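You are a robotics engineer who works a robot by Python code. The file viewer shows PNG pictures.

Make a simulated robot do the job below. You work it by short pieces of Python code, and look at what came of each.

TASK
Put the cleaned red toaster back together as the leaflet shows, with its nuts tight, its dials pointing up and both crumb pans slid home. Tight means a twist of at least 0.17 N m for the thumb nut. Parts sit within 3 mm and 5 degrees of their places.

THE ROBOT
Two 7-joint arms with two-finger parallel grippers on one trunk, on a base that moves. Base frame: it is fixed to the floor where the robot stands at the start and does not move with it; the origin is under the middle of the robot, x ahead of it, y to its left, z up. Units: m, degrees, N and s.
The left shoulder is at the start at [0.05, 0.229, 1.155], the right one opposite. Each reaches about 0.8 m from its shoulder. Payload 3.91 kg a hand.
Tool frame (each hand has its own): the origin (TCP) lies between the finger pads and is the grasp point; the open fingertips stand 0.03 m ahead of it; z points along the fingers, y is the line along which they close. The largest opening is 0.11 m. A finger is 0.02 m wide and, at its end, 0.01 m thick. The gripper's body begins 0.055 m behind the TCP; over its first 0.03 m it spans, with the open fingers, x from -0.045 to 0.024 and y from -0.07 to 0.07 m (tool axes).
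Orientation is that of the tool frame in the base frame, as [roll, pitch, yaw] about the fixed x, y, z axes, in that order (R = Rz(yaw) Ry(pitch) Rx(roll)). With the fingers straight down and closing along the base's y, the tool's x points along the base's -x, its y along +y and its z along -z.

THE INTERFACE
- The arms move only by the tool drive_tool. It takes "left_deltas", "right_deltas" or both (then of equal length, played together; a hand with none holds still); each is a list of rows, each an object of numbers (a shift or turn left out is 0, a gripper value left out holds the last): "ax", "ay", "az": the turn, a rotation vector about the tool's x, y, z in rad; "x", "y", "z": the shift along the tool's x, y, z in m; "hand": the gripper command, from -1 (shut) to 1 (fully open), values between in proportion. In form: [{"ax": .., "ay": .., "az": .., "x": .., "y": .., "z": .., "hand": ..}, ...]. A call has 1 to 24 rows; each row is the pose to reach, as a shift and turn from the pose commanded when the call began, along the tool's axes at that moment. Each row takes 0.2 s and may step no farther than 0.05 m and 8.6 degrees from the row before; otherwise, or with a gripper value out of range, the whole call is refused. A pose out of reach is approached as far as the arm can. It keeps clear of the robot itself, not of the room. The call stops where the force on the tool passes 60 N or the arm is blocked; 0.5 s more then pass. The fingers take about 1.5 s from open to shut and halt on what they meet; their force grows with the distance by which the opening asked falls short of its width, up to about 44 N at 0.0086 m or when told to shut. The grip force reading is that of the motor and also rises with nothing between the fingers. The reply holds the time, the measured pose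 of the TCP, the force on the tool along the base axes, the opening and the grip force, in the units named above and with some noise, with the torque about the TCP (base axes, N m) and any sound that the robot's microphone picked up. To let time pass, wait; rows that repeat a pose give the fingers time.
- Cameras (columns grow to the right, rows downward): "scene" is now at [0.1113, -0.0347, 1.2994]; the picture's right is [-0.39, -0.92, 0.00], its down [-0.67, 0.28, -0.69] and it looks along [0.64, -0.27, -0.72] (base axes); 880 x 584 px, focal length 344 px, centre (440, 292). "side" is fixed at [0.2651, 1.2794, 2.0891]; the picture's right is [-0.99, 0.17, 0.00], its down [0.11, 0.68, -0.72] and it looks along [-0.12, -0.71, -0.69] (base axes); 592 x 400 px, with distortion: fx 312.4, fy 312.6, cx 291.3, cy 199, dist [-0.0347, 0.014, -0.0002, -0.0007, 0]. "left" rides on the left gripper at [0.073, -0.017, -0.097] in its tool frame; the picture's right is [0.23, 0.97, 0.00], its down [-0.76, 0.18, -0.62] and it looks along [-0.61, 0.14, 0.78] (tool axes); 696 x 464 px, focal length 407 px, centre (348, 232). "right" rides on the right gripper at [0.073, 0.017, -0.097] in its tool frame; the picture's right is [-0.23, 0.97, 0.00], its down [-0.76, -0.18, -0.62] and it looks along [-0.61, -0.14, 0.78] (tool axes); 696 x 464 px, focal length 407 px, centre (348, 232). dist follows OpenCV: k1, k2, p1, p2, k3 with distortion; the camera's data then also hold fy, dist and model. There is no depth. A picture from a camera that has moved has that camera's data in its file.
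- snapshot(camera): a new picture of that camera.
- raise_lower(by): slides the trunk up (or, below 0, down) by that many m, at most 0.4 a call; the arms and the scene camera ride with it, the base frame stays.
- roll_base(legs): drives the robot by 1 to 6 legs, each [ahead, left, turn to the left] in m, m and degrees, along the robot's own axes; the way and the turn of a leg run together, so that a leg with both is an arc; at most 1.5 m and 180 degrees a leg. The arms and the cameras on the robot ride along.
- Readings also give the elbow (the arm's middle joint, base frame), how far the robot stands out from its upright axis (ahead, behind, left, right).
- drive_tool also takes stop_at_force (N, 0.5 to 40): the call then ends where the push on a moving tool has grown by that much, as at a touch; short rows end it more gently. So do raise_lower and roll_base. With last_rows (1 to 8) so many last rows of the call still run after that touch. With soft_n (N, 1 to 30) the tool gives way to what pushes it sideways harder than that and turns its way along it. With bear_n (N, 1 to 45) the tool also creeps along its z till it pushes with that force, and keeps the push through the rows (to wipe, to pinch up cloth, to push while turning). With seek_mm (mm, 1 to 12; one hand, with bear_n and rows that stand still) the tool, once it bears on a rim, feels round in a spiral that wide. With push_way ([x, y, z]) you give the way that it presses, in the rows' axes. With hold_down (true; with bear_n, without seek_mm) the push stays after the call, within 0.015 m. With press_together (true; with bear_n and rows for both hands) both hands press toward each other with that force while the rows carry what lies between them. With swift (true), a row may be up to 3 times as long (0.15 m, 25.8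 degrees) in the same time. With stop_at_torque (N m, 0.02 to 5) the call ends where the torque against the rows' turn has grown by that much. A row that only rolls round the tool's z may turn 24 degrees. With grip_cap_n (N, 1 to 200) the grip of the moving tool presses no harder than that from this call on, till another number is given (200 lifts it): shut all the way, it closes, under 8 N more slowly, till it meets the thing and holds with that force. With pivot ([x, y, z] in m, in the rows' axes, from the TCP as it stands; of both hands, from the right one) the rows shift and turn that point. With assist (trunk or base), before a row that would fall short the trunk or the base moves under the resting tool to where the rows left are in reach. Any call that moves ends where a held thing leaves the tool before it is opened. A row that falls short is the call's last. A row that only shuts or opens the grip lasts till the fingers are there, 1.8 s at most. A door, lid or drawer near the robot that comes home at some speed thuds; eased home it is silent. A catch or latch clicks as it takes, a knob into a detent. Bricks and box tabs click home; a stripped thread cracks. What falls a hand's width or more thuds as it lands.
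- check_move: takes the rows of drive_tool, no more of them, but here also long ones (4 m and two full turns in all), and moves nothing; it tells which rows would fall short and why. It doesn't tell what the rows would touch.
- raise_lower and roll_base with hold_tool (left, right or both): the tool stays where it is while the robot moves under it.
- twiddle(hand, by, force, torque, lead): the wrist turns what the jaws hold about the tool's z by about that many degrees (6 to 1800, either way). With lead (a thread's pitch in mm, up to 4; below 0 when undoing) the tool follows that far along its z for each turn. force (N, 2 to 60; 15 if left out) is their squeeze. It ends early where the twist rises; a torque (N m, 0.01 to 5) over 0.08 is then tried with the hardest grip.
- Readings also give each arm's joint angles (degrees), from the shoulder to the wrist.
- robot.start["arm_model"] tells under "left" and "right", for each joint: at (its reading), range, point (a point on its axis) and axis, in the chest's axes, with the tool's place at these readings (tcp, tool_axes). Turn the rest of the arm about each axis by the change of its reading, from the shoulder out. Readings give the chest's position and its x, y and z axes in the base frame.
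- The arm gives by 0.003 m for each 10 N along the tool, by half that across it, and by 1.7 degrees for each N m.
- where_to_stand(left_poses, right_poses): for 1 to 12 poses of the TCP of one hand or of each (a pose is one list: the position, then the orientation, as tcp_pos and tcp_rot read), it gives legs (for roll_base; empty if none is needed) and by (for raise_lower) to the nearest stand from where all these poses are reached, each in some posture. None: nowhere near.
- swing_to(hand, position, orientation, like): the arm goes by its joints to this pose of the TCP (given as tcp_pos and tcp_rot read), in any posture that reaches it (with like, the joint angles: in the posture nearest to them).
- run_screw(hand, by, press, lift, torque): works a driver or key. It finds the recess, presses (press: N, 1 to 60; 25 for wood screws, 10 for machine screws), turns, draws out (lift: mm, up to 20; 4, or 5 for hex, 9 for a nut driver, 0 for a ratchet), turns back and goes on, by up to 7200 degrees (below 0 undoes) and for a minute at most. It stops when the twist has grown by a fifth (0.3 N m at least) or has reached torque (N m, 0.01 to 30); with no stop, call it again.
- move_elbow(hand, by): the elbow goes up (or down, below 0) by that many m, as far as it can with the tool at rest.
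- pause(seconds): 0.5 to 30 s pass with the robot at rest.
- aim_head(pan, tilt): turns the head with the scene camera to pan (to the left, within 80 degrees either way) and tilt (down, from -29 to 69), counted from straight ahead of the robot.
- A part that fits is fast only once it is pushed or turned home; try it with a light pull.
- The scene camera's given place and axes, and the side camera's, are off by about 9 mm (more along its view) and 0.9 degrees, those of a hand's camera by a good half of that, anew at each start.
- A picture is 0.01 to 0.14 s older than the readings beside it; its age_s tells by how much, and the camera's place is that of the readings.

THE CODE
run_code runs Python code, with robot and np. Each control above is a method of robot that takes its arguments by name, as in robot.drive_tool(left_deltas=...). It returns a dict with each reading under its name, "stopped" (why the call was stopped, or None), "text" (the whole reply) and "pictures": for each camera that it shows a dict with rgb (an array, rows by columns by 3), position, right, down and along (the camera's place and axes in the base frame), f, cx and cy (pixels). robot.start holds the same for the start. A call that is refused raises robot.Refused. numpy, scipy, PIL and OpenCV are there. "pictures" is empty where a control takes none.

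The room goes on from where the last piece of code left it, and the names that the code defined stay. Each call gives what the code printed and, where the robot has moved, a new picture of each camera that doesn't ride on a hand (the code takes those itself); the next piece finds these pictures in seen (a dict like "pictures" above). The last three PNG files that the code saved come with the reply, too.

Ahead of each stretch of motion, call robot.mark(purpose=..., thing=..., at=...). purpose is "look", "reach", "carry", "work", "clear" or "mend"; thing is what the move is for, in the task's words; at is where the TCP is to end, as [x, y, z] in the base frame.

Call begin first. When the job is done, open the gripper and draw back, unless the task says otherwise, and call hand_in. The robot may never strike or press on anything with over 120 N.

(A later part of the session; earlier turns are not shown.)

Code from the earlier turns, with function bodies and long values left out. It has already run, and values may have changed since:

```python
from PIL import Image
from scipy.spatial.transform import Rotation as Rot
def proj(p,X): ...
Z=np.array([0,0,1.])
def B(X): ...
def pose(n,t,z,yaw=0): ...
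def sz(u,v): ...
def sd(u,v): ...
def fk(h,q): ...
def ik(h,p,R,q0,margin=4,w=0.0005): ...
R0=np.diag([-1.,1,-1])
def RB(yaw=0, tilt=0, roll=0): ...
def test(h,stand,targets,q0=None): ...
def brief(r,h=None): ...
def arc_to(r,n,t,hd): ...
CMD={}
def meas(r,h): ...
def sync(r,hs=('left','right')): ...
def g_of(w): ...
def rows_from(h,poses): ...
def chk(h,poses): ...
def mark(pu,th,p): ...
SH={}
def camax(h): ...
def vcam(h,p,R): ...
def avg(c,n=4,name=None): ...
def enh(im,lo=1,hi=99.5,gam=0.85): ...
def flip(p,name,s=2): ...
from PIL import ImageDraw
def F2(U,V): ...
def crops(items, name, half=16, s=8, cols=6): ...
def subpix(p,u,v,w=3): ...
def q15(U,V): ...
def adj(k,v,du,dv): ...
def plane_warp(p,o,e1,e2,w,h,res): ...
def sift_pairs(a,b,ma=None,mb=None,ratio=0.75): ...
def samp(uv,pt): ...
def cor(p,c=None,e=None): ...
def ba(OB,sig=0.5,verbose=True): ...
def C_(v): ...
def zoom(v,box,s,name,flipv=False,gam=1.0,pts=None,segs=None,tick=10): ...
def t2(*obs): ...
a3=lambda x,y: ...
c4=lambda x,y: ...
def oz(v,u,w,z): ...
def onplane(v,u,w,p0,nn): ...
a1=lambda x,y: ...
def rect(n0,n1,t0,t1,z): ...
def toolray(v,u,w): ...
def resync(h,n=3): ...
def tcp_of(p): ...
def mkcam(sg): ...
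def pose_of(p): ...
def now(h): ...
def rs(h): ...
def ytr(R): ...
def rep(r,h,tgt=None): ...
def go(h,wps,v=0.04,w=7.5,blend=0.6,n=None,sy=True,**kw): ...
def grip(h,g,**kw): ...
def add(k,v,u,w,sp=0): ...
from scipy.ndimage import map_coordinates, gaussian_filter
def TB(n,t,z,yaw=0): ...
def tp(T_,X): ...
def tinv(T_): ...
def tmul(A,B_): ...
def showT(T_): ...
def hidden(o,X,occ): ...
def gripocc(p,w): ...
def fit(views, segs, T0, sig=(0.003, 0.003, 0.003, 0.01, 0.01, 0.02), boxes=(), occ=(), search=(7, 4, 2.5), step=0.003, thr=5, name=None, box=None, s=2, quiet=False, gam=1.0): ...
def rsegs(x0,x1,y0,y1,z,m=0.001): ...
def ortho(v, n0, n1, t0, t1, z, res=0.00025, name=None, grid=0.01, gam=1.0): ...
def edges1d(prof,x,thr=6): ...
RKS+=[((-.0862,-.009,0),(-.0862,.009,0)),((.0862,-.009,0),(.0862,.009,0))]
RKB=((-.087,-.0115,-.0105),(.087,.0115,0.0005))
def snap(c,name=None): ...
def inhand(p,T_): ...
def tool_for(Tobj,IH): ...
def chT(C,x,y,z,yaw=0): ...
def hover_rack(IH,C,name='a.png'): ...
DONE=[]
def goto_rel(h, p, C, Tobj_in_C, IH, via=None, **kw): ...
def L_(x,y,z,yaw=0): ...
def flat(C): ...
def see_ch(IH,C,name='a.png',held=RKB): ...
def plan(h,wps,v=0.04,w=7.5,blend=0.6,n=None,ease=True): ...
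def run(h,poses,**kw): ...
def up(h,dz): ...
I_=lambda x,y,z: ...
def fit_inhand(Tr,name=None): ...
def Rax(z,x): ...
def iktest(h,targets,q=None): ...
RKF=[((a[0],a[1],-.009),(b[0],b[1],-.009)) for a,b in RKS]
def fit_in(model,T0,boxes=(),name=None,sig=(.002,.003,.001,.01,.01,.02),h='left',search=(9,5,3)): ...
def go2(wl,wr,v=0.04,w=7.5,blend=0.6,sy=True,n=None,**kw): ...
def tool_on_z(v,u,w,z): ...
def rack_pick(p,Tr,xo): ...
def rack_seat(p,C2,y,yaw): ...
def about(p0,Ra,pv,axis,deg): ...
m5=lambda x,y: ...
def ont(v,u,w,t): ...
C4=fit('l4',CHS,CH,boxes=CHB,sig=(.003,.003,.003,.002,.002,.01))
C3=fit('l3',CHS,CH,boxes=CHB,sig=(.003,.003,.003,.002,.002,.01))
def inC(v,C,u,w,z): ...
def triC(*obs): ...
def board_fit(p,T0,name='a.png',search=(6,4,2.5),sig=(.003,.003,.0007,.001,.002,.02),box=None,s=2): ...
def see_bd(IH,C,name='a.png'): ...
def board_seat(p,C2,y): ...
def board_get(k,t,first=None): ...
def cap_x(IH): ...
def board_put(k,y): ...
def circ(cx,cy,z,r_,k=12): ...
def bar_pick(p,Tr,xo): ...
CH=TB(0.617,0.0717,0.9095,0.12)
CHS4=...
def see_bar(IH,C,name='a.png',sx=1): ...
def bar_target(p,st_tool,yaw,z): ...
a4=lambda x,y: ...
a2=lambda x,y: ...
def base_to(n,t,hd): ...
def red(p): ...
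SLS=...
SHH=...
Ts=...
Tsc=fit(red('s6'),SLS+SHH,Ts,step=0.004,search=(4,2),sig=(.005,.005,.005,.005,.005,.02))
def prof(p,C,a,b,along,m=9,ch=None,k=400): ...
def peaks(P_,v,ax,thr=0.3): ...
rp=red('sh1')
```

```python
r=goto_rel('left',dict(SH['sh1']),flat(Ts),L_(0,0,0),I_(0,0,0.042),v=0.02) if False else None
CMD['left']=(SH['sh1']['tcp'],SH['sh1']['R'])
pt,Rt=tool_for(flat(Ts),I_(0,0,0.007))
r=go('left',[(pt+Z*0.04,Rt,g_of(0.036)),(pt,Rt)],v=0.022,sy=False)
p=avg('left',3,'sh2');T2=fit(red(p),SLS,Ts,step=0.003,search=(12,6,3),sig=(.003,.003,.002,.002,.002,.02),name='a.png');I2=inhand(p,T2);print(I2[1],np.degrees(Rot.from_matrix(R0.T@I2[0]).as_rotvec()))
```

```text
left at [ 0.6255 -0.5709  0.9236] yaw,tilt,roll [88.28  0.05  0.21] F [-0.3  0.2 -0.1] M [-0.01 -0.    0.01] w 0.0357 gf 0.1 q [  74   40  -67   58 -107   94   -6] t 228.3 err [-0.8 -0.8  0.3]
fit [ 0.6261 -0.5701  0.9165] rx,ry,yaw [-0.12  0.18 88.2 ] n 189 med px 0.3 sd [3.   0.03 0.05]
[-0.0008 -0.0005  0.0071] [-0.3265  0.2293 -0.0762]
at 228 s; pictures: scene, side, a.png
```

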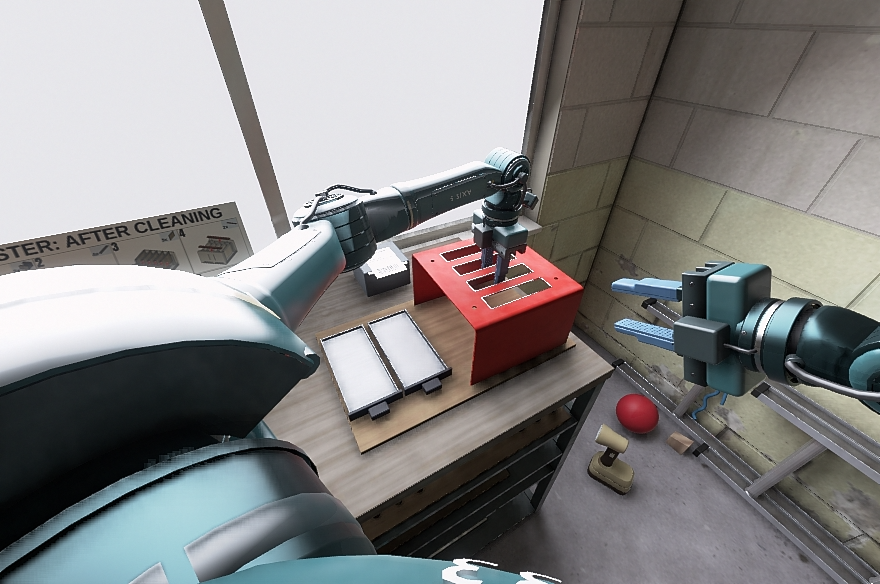

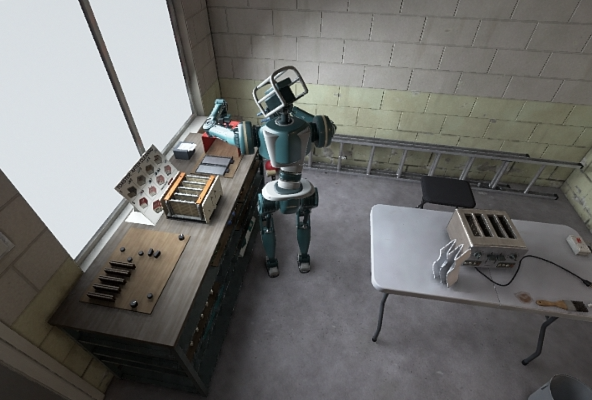

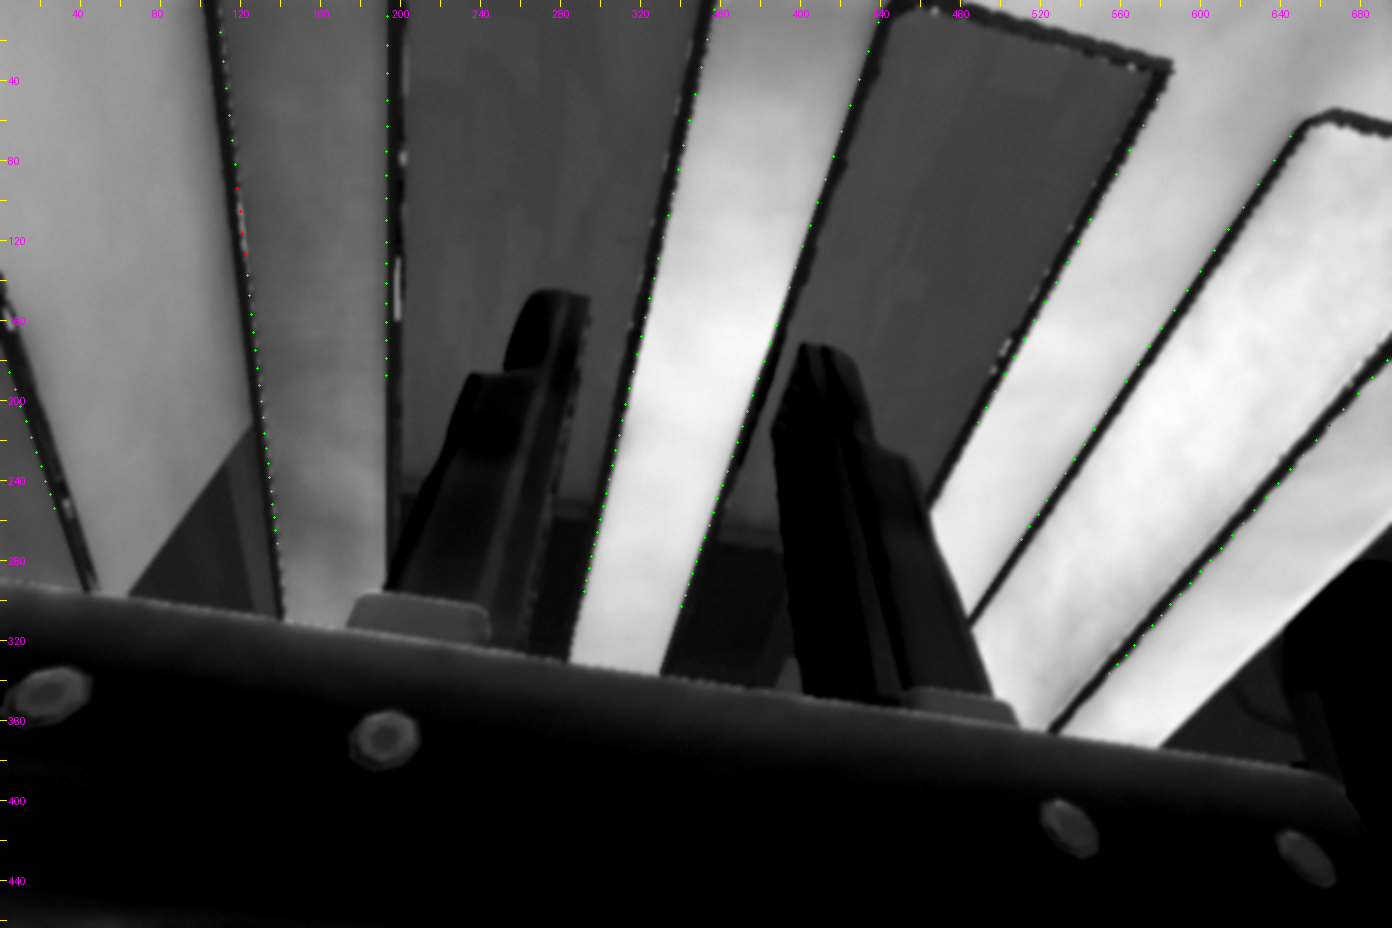

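```python
import inspect
p=avg('left',3,'sh3');ps=avg('scene',3,'sc3')
print(showT(Ts), showT(T2), len(SLS), len(SHH))
segs=[(tp(T2,np.array([s[0]]))[0],tp(T2,np.array([s[1]]))[0]) for s in SLS+SHH]
zoom('sh3',(0,0,696,464),2,'a.png',segs=segs,tick=20)
zoom('sc3',(0,0,880,584),1.5,'b.png',segs=segs,tick=20)
print(SLS)
```

```text
[ 0.6263 -0.5701  0.9163] rx,ry,yaw [-0.12  0.12 88.26] [ 0.6261 -0.5701  0.9165] rx,ry,yaw [-0.12  0.18 88.2 ] 24 48
[((-0.064, -0.0988, 0), (0.064, -0.0988, 0)), ((-0.064, -0.0632, 0), (0.064, -0.0632, 0)), ((-0.07, -0.094, 0), (-0.07, -0.068, 0)), ((0.07, -0.094, 0), (0.07, -0.068, 0)), ((-0.07, -0.094, 0), (-0.07, -0.068, 0)), ((0.07, -0.094, 0), (0.07, -0.068, 0)), ((-0.064, -0.0448, 0), (0.064, -0.0448, 0)), ((-0.064, -0.0092, 0), (0.064, -0.0092, 0)), ((-0.07, -0.04, 0), (-0.07, -0.014, 0)), ((0.07, -0.04, 0), (0.07, -0.014, 0)), ((-0.07, -0.04, 0), (-0.07, -0.014, 0)), ((0.07, -0.04, 0), (0.07, -0.014, 0)), ((-0.064, 0.0092, 0), (0.064, 0.0092, 0)), ((-0.064, 0.0448, 0), (0.064, 0.0448, 0)), ((-0.07, 0.014, 0), (-0.07, 0.04, 0)), ((0.07, 0.014, 0), (0.07, 0.04, 0)), ((-0.07, 0.014, 0), (-0.07, 0.04, 0)), ((0.07, 0.014, 0), (0.07, 0.04, 0)), ((-0.064, 0.0632, 0), (0.064, 0.0632, 0)), ((-0.064, 0.0988, 0), (0.064, 0.0988, 0)), ((-0.07, 0.068, 0), (-0.07, 0.094, 0)), ((0.07, 0.068, 0), (0.07, 0.094, 0)), ((-0.07, 0.068, 0), (-0.07, 0.094, 0)), ((0.07, 0.068, 0), (0.07, 0.094, 0))]
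at 228 s; pictures: a.png, b.png
```

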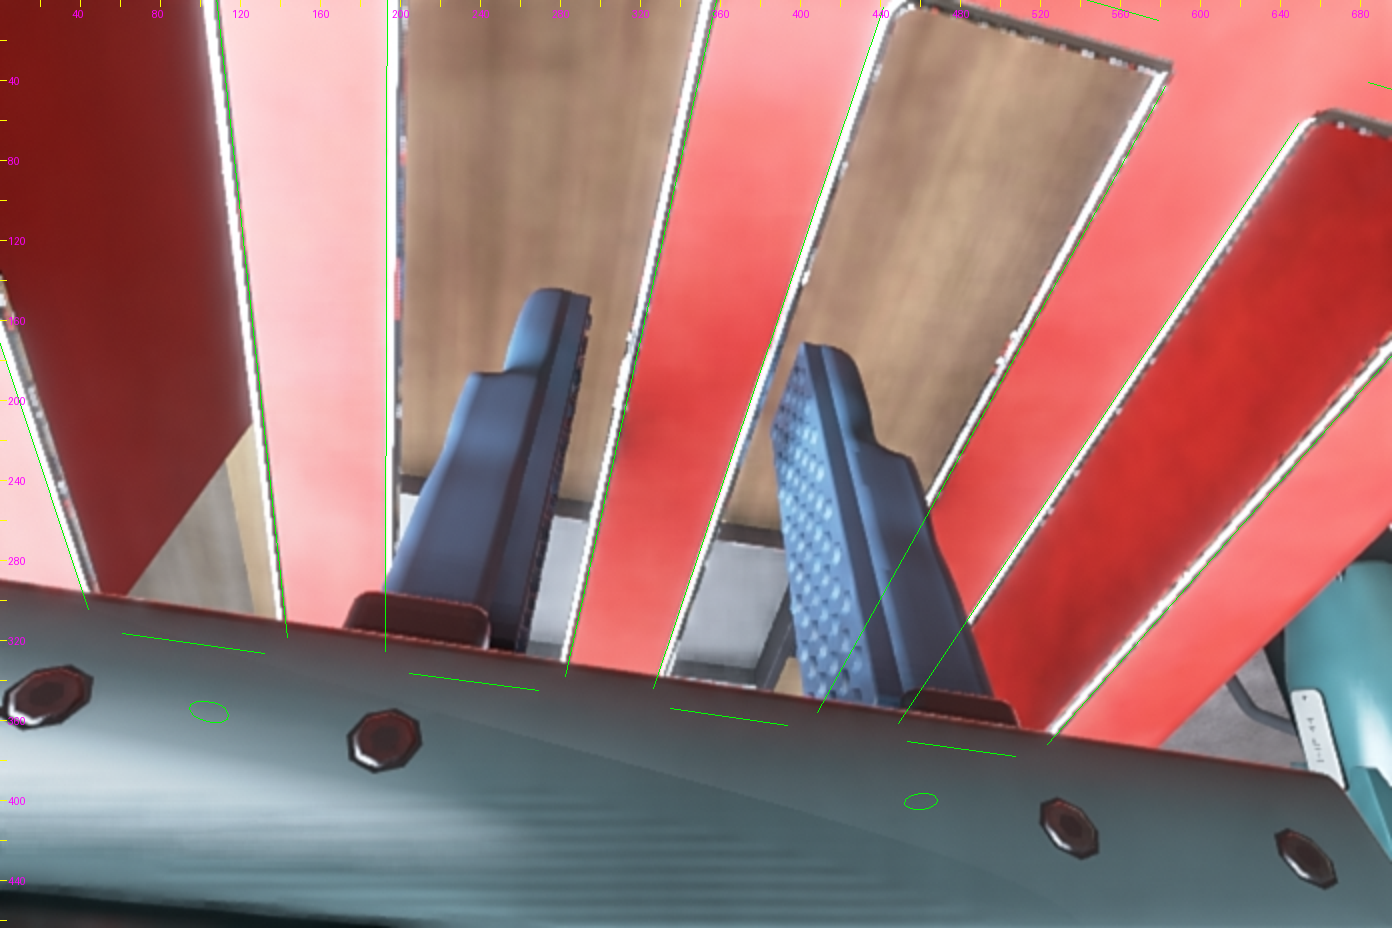

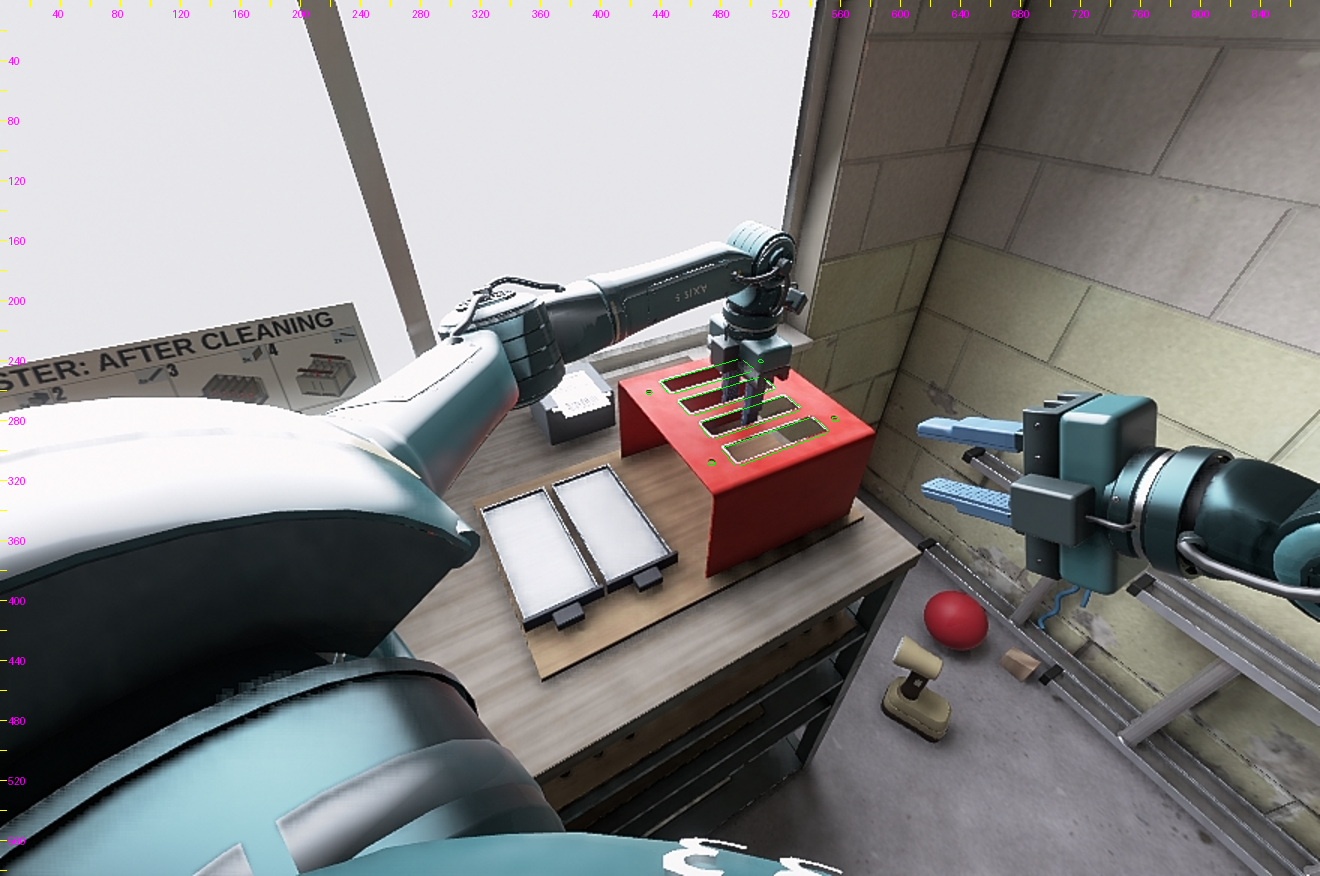

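```python
zoom('sh1',(0,0,696,464),2,'a.png',segs=segs,tick=20)
zoom('sc3',(400,220,600,400),6,'b.png',segs=segs,tick=10)
for u,v in [(480,2),(520,14),(580,31),(670,55),(690,60)]:
    print(inC('sh3',T2,u,v,0))
print(B(SH['sh1']['tcp']))
```

```text
[-0.0663  0.0174  0.    ]
[-0.0662  0.0273  0.    ]
[-0.0662  0.0427  0.    ]
[-0.0665  0.067   0.    ]
[-0.0667  0.0725  0.    ]
[ 0.6257 -0.5603  1.0203]
at 228 s; pictures: a.png, b.png
```

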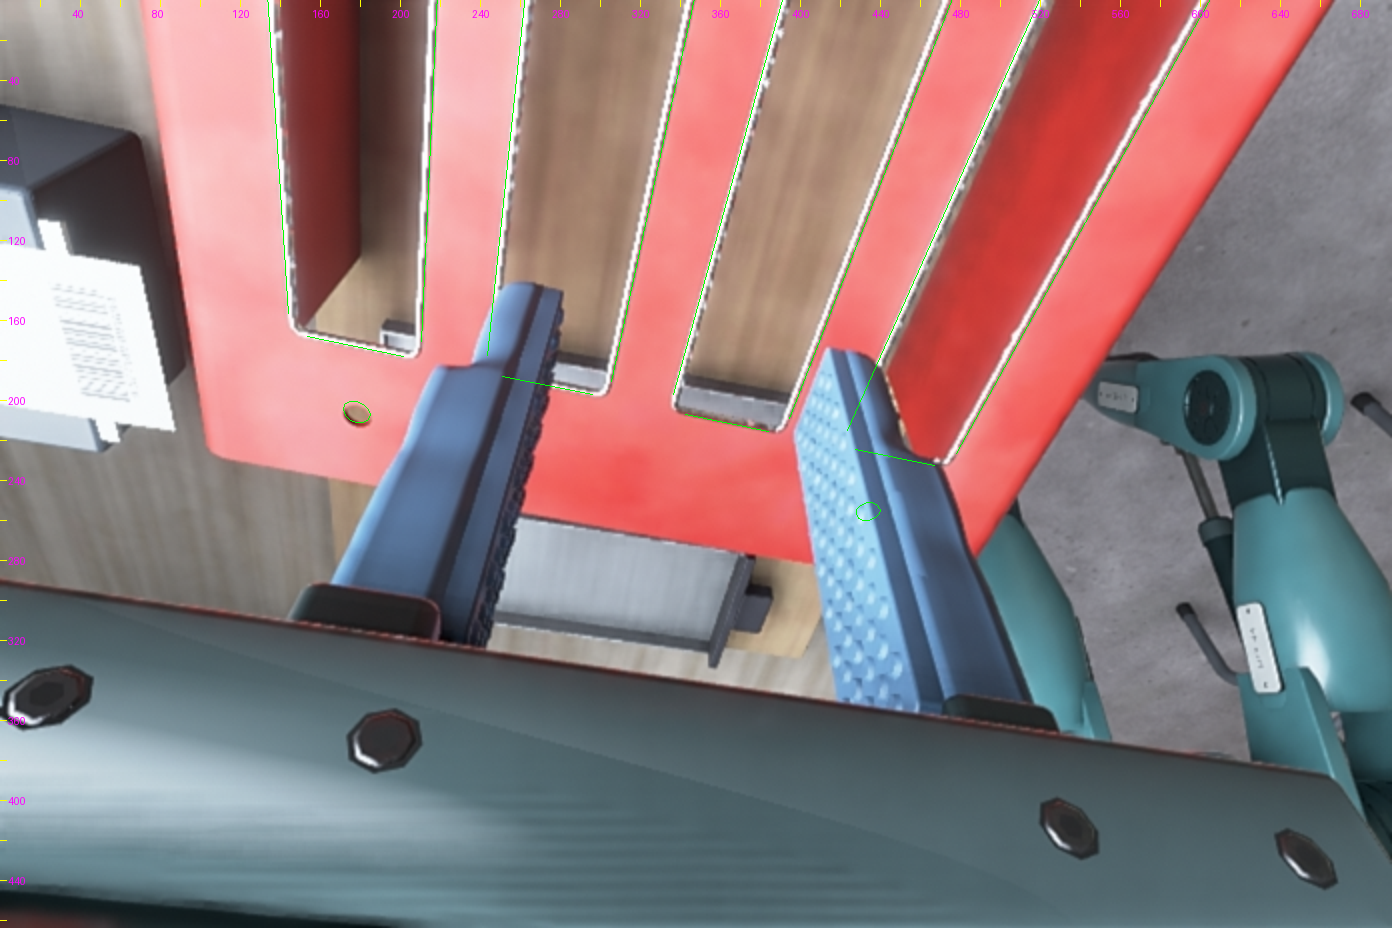

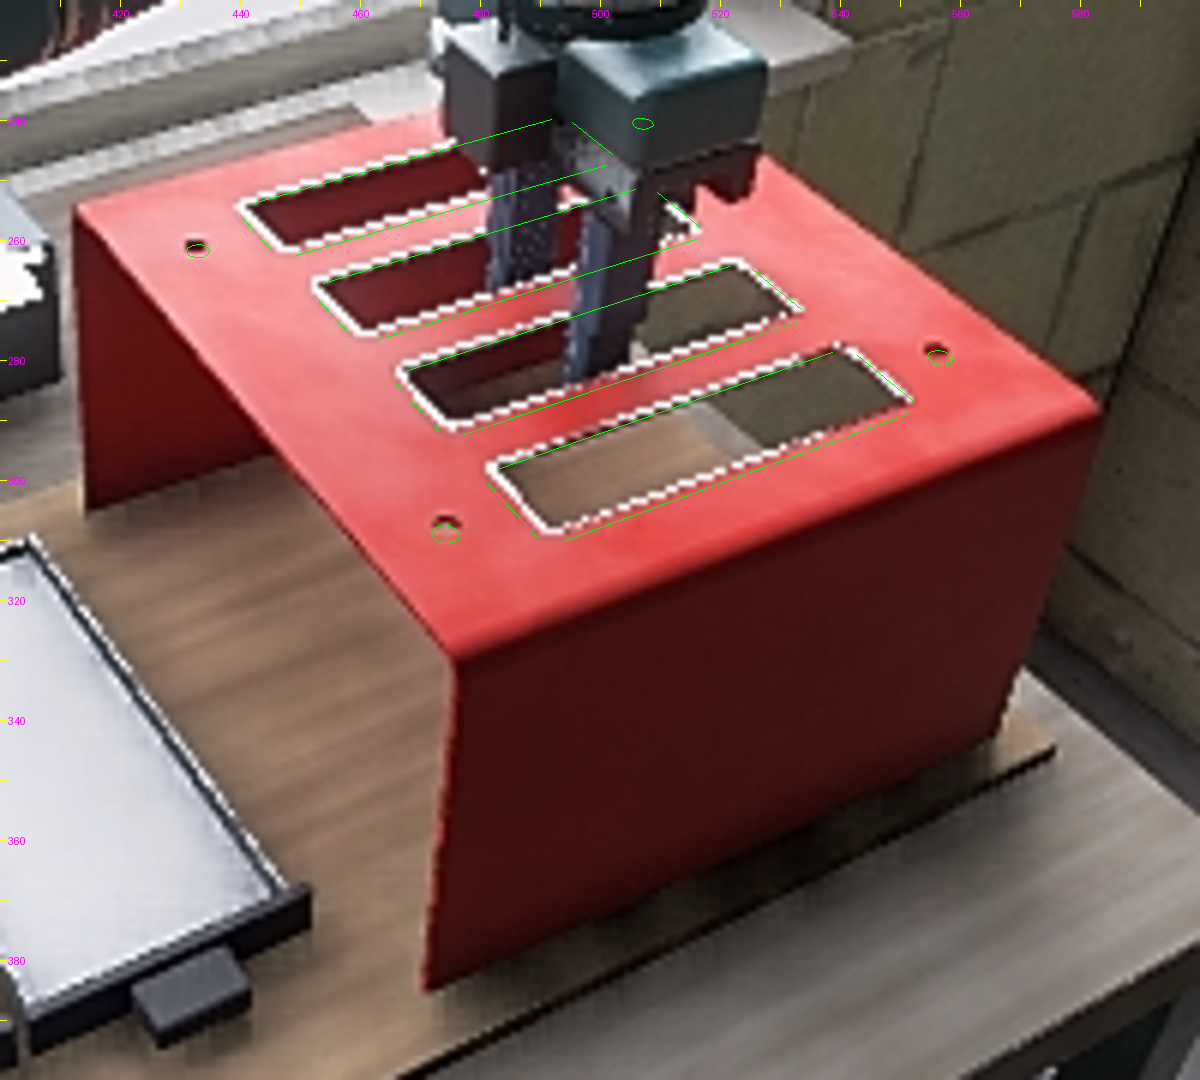

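```python
def rect(v,Tobj,x0,x1,y0,y1,z,res,name,grid=0.005,gam=1.0):
    # picture: up=+x, right=-y in object frame
    c=C_(v);w=int(round((y1-y0)/res));h=int(round((x1-x0)/res))
    a,_=plane_warp(c,tp(Tobj,np.array([[x1,y1,z]]))[0],-Tobj[0][:,1],-Tobj[0][:,0],w,h,res)
    im=Image.fromarray((255*(a/255.)**gam).astype(np.uint8));d=ImageDraw.Draw(im)
    for n in np.arange(np.ceil(x0/grid),x1/grid)*grid:
        y=(x1-n)/res;d.line([0,y,8,y],fill=(0,255,255));d.text((10,y-5),f'{n:.3f}',fill=(0,255,255))
    for t in np.arange(np.ceil(y0/grid/2),y1/grid/2)*grid*2:
        x=(y1-t)/res;d.line([x,0,x,8],fill=(0,255,255));d.text((x-14,10),f'{t:.3f}',fill=(0,255,255))
    if name: im.save(name)
    return a
T1=fit('sh1',[s for s in SLS if abs(s[0][0]-s[1][0])>0.01]+SHH,T2,sig=(.003,.003,.002,.003,.003,.02))
a=rect('sh1',T1,0.05,0.13,-0.04,0.14,0,0.000125,'a.png')
T3=fit('sh3',[s for s in SLS if abs(s[0][0]-s[1][0])>0.01],T2,sig=(.0001,.003,.002,.003,.003,.02))
b=rect('sh3',T3,-0.075,-0.03,-0.02,0.10,0,0.0001,'b.png')
```

```text
fit [ 0.6262 -0.5702  0.9146] rx,ry,yaw [ 0.35  0.22 88.17] n 218 med px 0.5 sd [3.   0.05 0.1 ]
fit [ 0.6263 -0.5701  0.9167] rx,ry,yaw [-0.33  0.24 88.1 ] n 189 med px 0.51 sd [0.1  0.03 0.05]
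at 228 s; pictures: a.png, b.png
```

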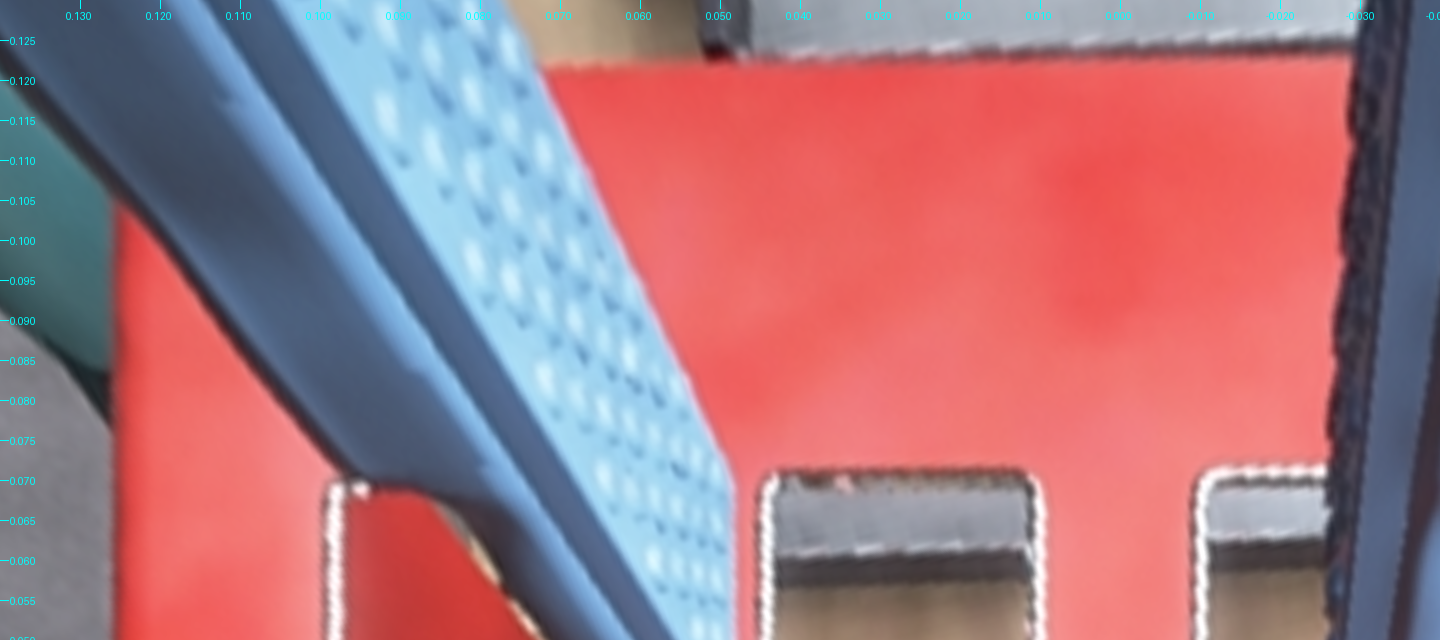

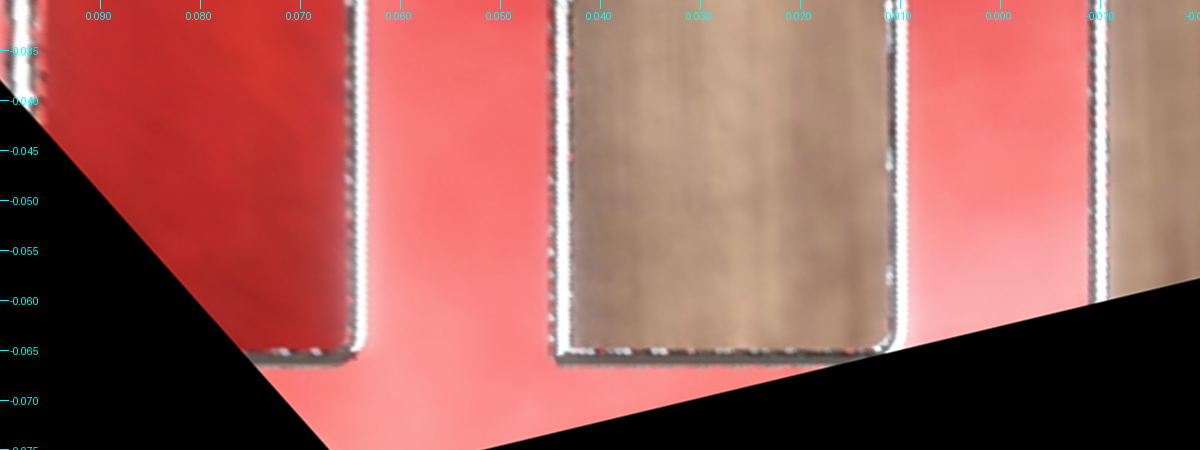

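```python
zoom('top1',(0,0,696,464),2,'a.png',tick=20,gam=0.8,segs=[(tp(CH,np.array([a]))[0],tp(CH,np.array([b]))[0]) for a,b in [((-.01,.0105,-.012),(.01,.0105,-.012)),((-.01,.028,-.012),(.01,.028,-.012)),((-.01,-.0105,-.012),(.01,-.0105,-.012)),((-.01,-.028,-.012),(.01,-.028,-.012))]])
print(B(SH['top1']['tcp']),ytr(SH['top1']['R']))
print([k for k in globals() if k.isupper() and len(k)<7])
print(CHS4)
```

```text
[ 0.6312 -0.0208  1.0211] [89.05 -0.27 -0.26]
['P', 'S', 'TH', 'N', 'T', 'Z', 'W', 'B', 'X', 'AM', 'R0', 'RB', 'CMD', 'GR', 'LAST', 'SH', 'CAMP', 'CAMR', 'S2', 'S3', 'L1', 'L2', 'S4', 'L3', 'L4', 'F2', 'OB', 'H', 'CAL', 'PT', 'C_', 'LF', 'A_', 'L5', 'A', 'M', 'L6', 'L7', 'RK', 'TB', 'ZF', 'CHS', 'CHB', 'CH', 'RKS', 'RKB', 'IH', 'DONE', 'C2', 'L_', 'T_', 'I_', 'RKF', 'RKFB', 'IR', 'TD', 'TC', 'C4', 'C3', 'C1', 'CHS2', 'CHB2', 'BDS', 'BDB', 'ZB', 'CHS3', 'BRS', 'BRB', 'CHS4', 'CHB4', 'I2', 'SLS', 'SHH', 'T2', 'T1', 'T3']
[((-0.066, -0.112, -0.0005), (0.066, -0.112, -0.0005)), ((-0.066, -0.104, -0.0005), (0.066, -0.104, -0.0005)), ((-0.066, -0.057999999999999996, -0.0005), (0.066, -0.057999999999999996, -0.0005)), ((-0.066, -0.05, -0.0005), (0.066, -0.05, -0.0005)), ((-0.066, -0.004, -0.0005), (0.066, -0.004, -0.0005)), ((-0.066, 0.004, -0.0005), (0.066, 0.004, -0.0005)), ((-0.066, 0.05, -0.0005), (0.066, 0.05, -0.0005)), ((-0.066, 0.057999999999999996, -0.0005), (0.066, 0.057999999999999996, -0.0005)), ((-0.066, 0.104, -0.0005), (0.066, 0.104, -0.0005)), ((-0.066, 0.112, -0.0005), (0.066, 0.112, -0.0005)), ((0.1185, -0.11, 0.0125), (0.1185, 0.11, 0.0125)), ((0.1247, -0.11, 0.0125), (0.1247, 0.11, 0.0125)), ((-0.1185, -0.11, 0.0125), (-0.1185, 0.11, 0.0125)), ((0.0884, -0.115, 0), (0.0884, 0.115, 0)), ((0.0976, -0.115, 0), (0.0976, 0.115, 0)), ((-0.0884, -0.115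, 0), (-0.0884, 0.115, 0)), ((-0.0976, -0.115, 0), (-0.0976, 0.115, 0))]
at 228 s; pictures: a.png
```

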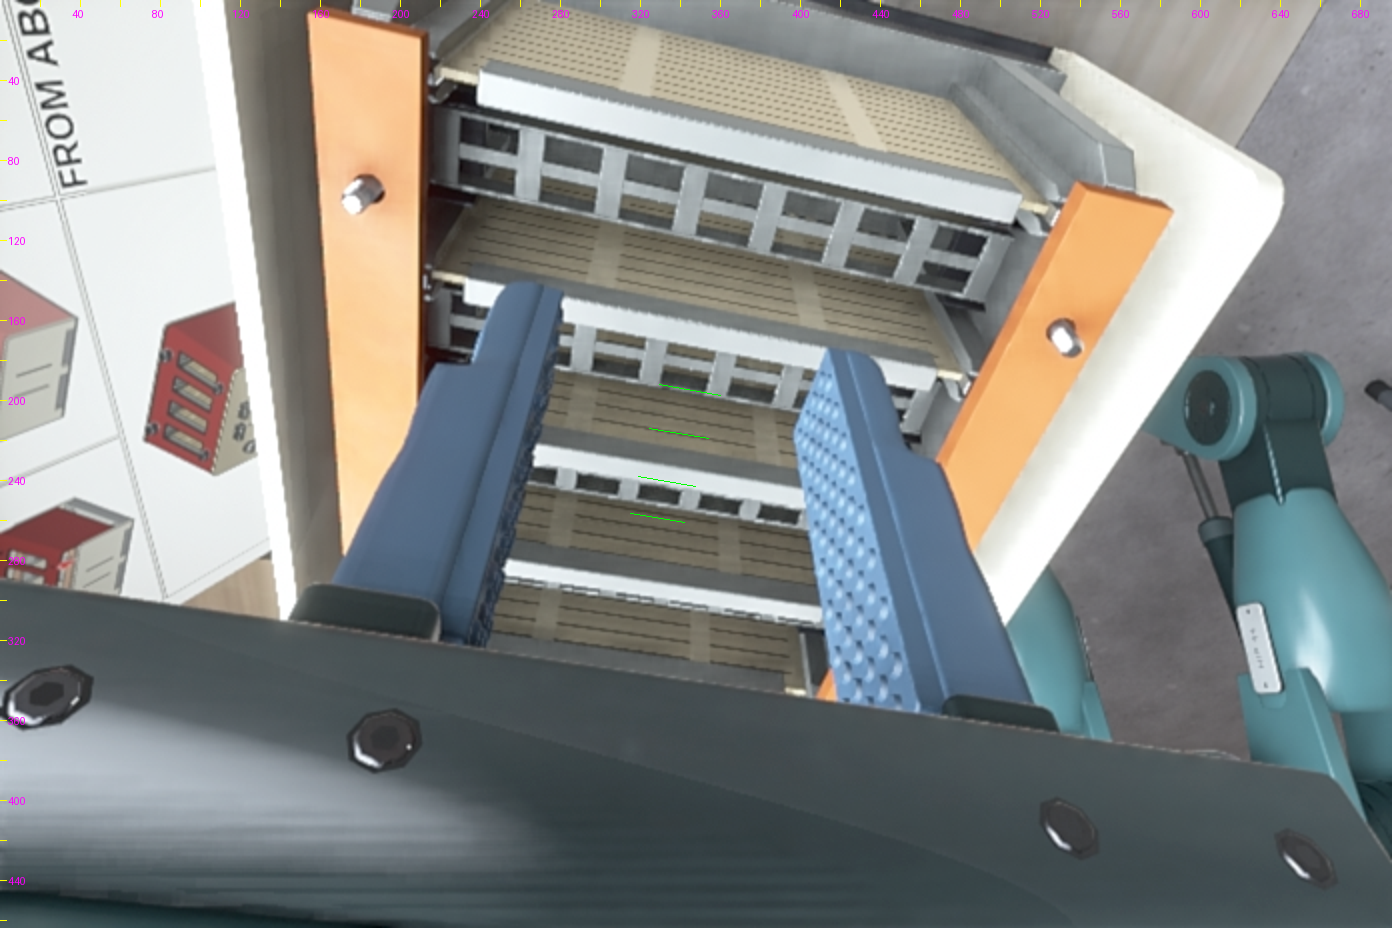

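```python
print(RKS);print(RKB);print(RKF);print(DONE if len(str(DONE))<1500 else [showT(d[0]) for d in DONE])
```

```text
[((-0.079, -0.003, 0), (-0.079, -0.009, 0)), ((-0.0626, -0.003, 0), (-0.0626, -0.009, 0)), ((-0.07780000000000001, -0.002, 0), (-0.0638, -0.002, 0)), ((-0.079, 0.003, 0), (-0.079, 0.009, 0)), ((-0.0626, 0.003, 0), (-0.0626, 0.009, 0)), ((-0.07780000000000001, 0.002, 0), (-0.0638, 0.002, 0)), ((-0.0554, -0.003, 0), (-0.0554, -0.009, 0)), ((-0.039, -0.003, 0), (-0.039, -0.009, 0)), ((-0.0542, -0.002, 0), (-0.0402, -0.002, 0)), ((-0.0554, 0.003, 0), (-0.0554, 0.009, 0)), ((-0.039, 0.003, 0), (-0.039, 0.009, 0)), ((-0.0542, 0.002, 0), (-0.0402, 0.002, 0)), ((-0.0318, -0.003, 0), (-0.0318, -0.009, 0)), ((-0.015399999999999999, -0.003, 0), (-0.015399999999999999, -0.009, 0)), ((-0.0306, -0.002, 0), (-0.0166, -0.002, 0)), ((-0.0318, 0.003, 0), (-0.0318, 0.009, 0)), ((-0.015399999999999999, 0.003, 0), (-0.015399999999999999, 0.009, 0)), ((-0.0306, 0.002, 0), (-0.0166, 0.002, 0)), ((-0.0082, -0.003, 0), (-0.0082, -0.009, 0)), ((0.0082, -0.003, 0), (0.0082, -0.009, 0)), ((-0.007, -0.002, 0), (0.007, -0.002, 0)), ((-0.0082, 0.003, 0), (-0.0082, 0.009, 0)), ((0.0082, 0.003, 0), (0.0082, 0.009, 0)), ((-0.007, 0.002, 0), (0.007, 0.002, 0)), ((0.015399999999999999, -0.003, 0), (0.015399999999999999, -0.009, 0)), ((0.0318, -0.003, 0), (0.0318, -0.009, 0)), ((0.0166, -0.002, 0), (0.0306, -0.002, 0)), ((0.015399999999999999, 0.003, 0), (0.015399999999999999, 0.009, 0)), ((0.0318, 0.003, 0), (0.0318, 0.009, 0)), ((0.0166, 0.002, 0), (0.0306, 0.002, 0)), ((0.039, -0.003, 0), (0.039, -0.009, 0)), ((0.0554, -0.003, 0), (0.0554, -0.009, 0)), ((0.0402, -0.002, 0), (0.0542, -0.002, 0)), ((0.039, 0.003, 0), (0.039, 0.009, 0)), ((0.0554, 0.003, 0), (0.0554, 0.009, 0)), ((0.0402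, 0.002, 0), (0.0542, 0.002, 0)), ((0.0626, -0.003, 0), (0.0626, -0.009, 0)), ((0.079, -0.003, 0), (0.079, -0.009, 0)), ((0.0638, -0.002, 0), (0.07780000000000001, -0.002, 0)), ((0.0626, 0.003, 0), (0.0626, 0.009, 0)), ((0.079, 0.003, 0), (0.079, 0.009, 0)), ((0.0638, 0.002, 0), (0.07780000000000001, 0.002, 0)), ((-0.0862, -0.009, 0), (-0.0862, 0.009, 0)), ((0.0862, -0.009, 0), (0.0862, 0.009, 0))]
((-0.087, -0.0115, -0.0105), (0.087, 0.0115, 0.0005))
[((-0.079, -0.003, -0.009), (-0.079, -0.009, -0.009)), ((-0.0626, -0.003, -0.009), (-0.0626, -0.009, -0.009)), ((-0.07780000000000001, -0.002, -0.009), (-0.0638, -0.002, -0.009)), ((-0.079, 0.003, -0.009), (-0.079, 0.009, -0.009)), ((-0.0626, 0.003, -0.009), (-0.0626, 0.009, -0.009)), ((-0.07780000000000001, 0.002, -0.009), (-0.0638, 0.002, -0.009)), ((-0.0554, -0.003, -0.009), (-0.0554, -0.009, -0.009)), ((-0.039, -0.003, -0.009), (-0.039, -0.009, -0.009)), ((-0.0542, -0.002, -0.009), (-0.0402, -0.002, -0.009)), ((-0.0554, 0.003, -0.009), (-0.0554, 0.009, -0.009)), ((-0.039, 0.003, -0.009), (-0.039, 0.009, -0.009)), ((-0.0542, 0.002, -0.009), (-0.0402, 0.002, -0.009)), ((-0.0318, -0.003, -0.009), (-0.0318, -0.009, -0.009)), ((-0.015399999999999999, -0.003, -0.009), (-0.015399999999999999, -0.009, -0.009)), ((-0.0306, -0.002, -0.009), (-0.0166, -0.002, -0.009)), ((-0.0318, 0.003, -0.009), (-0.0318, 0.009, -0.009)), ((-0.015399999999999999, 0.003, -0.009), (-0.015399999999999999, 0.009, -0.009)), ((-0.0306, 0.002, -0.009), (-0.0166, 0.002, -0.009)), ((-0.0082, -0.003, -0.009), (-0.0082, -0.009, -0.009)), ((0.0082, -0.003, -0.009), (0.0082, -0.009, -0.009)), ((-0.007, -0.002, -0.009), (0.007, -0.002, -0.009)), ((-0.0082, 0.003, -0.009), (-0.0082, 0.009, -0.009)), ((0.0082, 0.003, -0.009), (0.0082, 0.009, -0.009)), ((-0.007, 0.002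, -0.009), (0.007, 0.002, -0.009)), ((0.015399999999999999, -0.003, -0.009), (0.015399999999999999, -0.009, -0.009)), ((0.0318, -0.003, -0.009), (0.0318, -0.009, -0.009)), ((0.0166, -0.002, -0.009), (0.0306, -0.002, -0.009)), ((0.015399999999999999, 0.003, -0.009), (0.015399999999999999, 0.009, -0.009)), ((0.0318, 0.003, -0.009), (0.0318, 0.009, -0.009)), ((0.0166, 0.002, -0.009), (0.0306, 0.002, -0.009)), ((0.039, -0.003, -0.009), (0.039, -0.009, -0.009)), ((0.0554, -0.003, -0.009), (0.0554, -0.009, -0.009)), ((0.0402, -0.002, -0.009), (0.0542, -0.002, -0.009)), ((0.039, 0.003, -0.009), (0.039, 0.009, -0.009)), ((0.0554, 0.003, -0.009), (0.0554, 0.009, -0.009)), ((0.0402, 0.002, -0.009), (0.0542, 0.002, -0.009)), ((0.0626, -0.003, -0.009), (0.0626, -0.009, -0.009)), ((0.079, -0.003, -0.009), (0.079, -0.009, -0.009)), ((0.0638, -0.002, -0.009), (0.07780000000000001, -0.002, -0.009)), ((0.0626, 0.003, -0.009), (0.0626, 0.009, -0.009)), ((0.079, 0.003, -0.009), (0.079, 0.009, -0.009)), ((0.0638, 0.002, -0.009), (0.07780000000000001, 0.002, -0.009)), ((-0.0862, -0.009, -0.009), (-0.0862, 0.009, -0.009)), ((0.0862, -0.009, -0.009), (0.0862, 0.009, -0.009))]
[-0.081, -0.027, 0.027, 0.081]
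at 228 s; pictures: none, as the robot has not moved
```

```python
SLS=[]
for yc in(-0.081,-0.027,0.027,0.081):
    for s in(-1,1):
        SLS.append(((-0.063,yc+s*0.0178,0),(0.063,yc+s*0.0178,0)))
        SLS.append(((s*0.069,yc-0.013,0),(s*0.069,yc+0.013,0)))
Ts=tmul(T3,(np.eye(3),np.array([0.0025,0,0])))
r=grip('left',-1,grip_cap_n=200)
p0,Ra=now('left')
mark('carry','red shell',p0+[0,0,0.17])
r=go('left',[(p0+[0,0,0.015],None)],v=0.008)
print(r['left_force'],r['left_moment'],r['left_grip_width'],r['left_finger_force'])
p=avg('left',3,'g')
Tg=fit(p,SLS,(Ts[0],Ts[1]+[0,0,0.014]),step=0.002,search=(9,5,3),sig=(.002,.003,.002,.02,.02,.02),name='a.png')
IH=inhand(p,Tg);print(IH[1],np.degrees(Rot.from_matrix(R0.T@IH[0]).as_rotvec()))
```

```text
left at [ 0.6259 -0.5708  0.9232] yaw,tilt,roll [88.3   0.05  0.18] F [0.2 0.1 0. ] M [-0.02 -0.01  0.01] w 0.0197 gf 44.1 q [  74   40  -67   58 -107   94   -6] t 229.1 
left at [ 0.6263 -0.5714  0.939 ] yaw,tilt,roll [88.37  0.14  0.25] F [ 0.3 -0.5 -5.5] M [ 0.   -0.01  0.03] w 0.0197 gf 44.1 q [  76   40  -66   58 -107   96   -6] t 230.1 err [ 0.4 -0.6  0.7]
[0.1, -0.6, -5.5] [0.0, -0.01, 0.03] 0.0197 44.1
fit [ 0.6249 -0.568   0.9321] rx,ry,yaw [-0.59  1.17 88.6 ] n 279 med px 1.25 sd [0.05 0.04 0.05]
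[-0.0034  0.0015  0.0069] [-0.838   1.3153  0.2373]
at 230 s; pictures: scene, side, a.png
```

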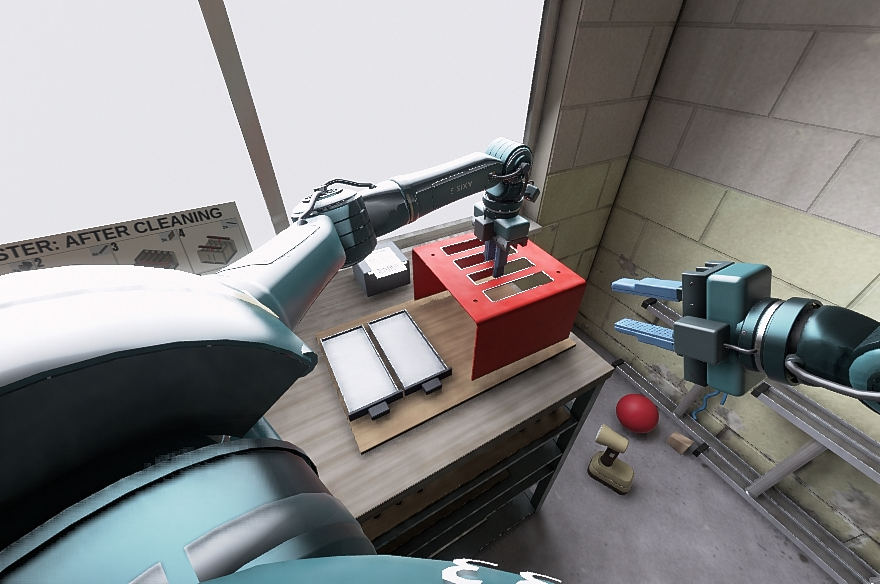

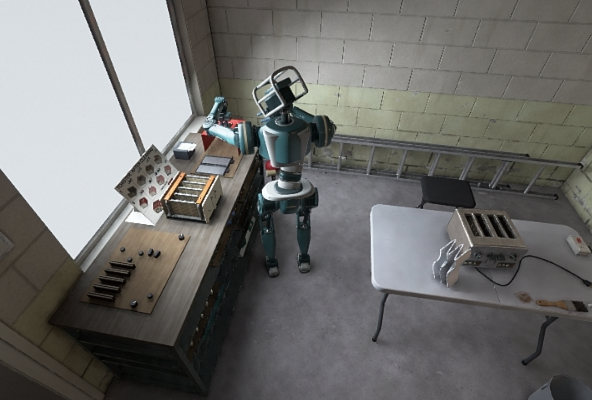

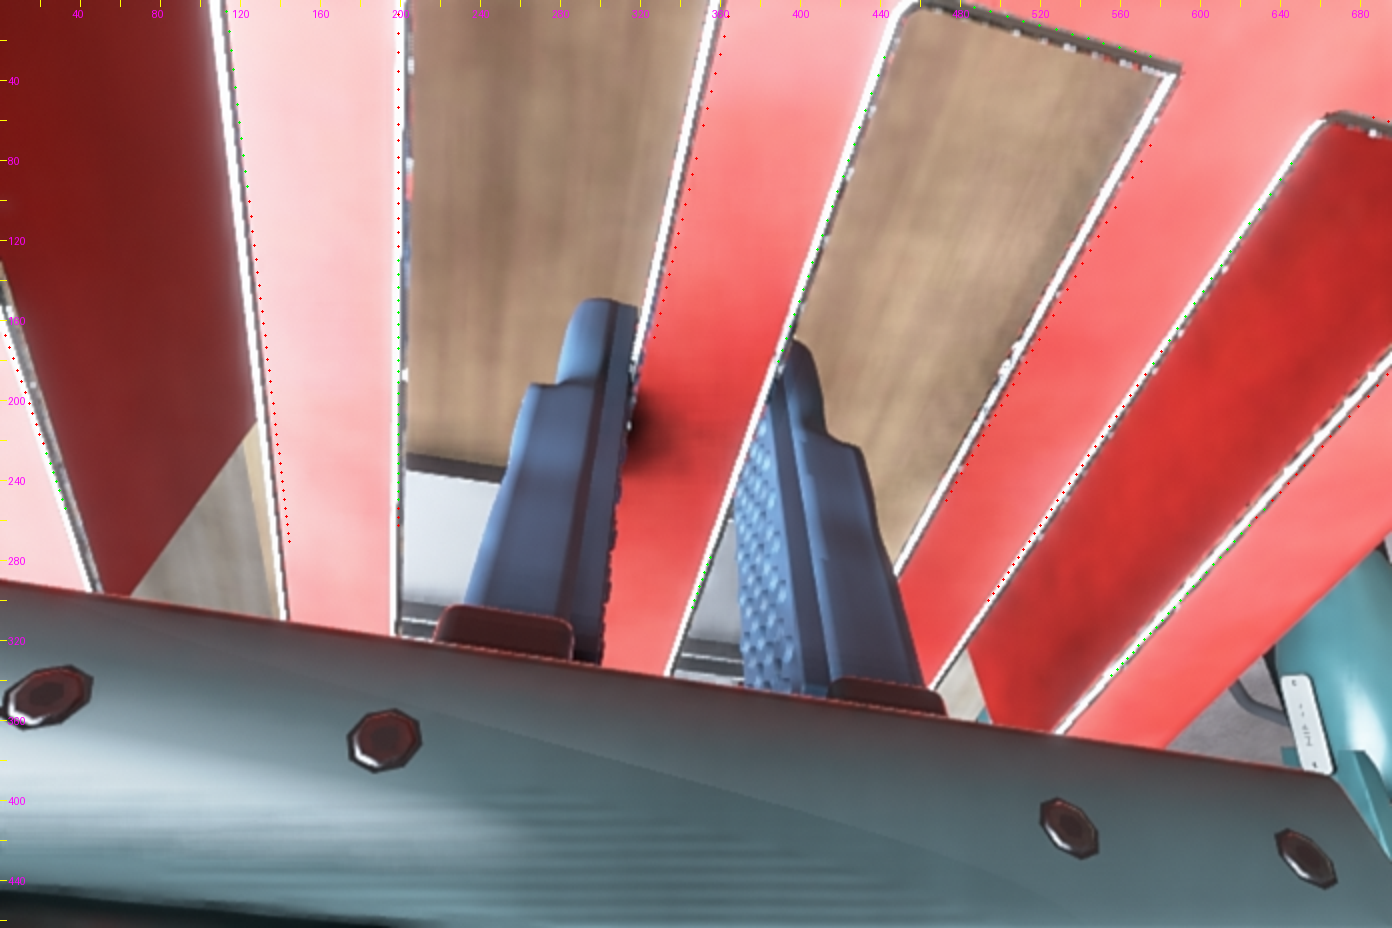

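```python
def red2(p):
    p=SH[p] if isinstance(p,str) else p
    a=p['rgb'].astype(float);v=np.clip((a[...,0]-np.maximum(a[...,1],a[...,2])-10)*5,0,255).astype(np.uint8);q=dict(p);q['rgb']=np.dstack([v]*3);return q
SH['g0']=SH['g']
for v,T0_ in [('sh3',Ts),('g0',(Ts[0],Ts[1]+[0,0,0.0155]))]:
    p=SH[v]
    Tg=fit(red2(p),SLS,T0_,step=0.002,search=(5,3,2),sig=(.002,.003,.002,.02,.02,.02),name='a.png' if v=='sh3' else 'b.png')
    IH=inhand(p,Tg);print(IH[1],np.degrees(Rot.from_matrix(R0.T@IH[0]).as_rotvec()))
```

```text
fit [ 0.6261 -0.5676  0.9164] rx,ry,yaw [-0.15  0.15 88.17] n 297 med px 0.42 sd [0.04 0.02 0.03]
[-0.0033 -0.0005  0.0072] [-0.3546  0.201  -0.1059]
fit [ 0.626  -0.5681  0.9323] rx,ry,yaw [-0.1   0.01 88.33] n 281 med px 0.4 sd [0.04 0.03 0.03]
[-0.0033  0.0004  0.0067] [-0.3466  0.15   -0.0393]
at 230 s; pictures: a.png, b.png
```

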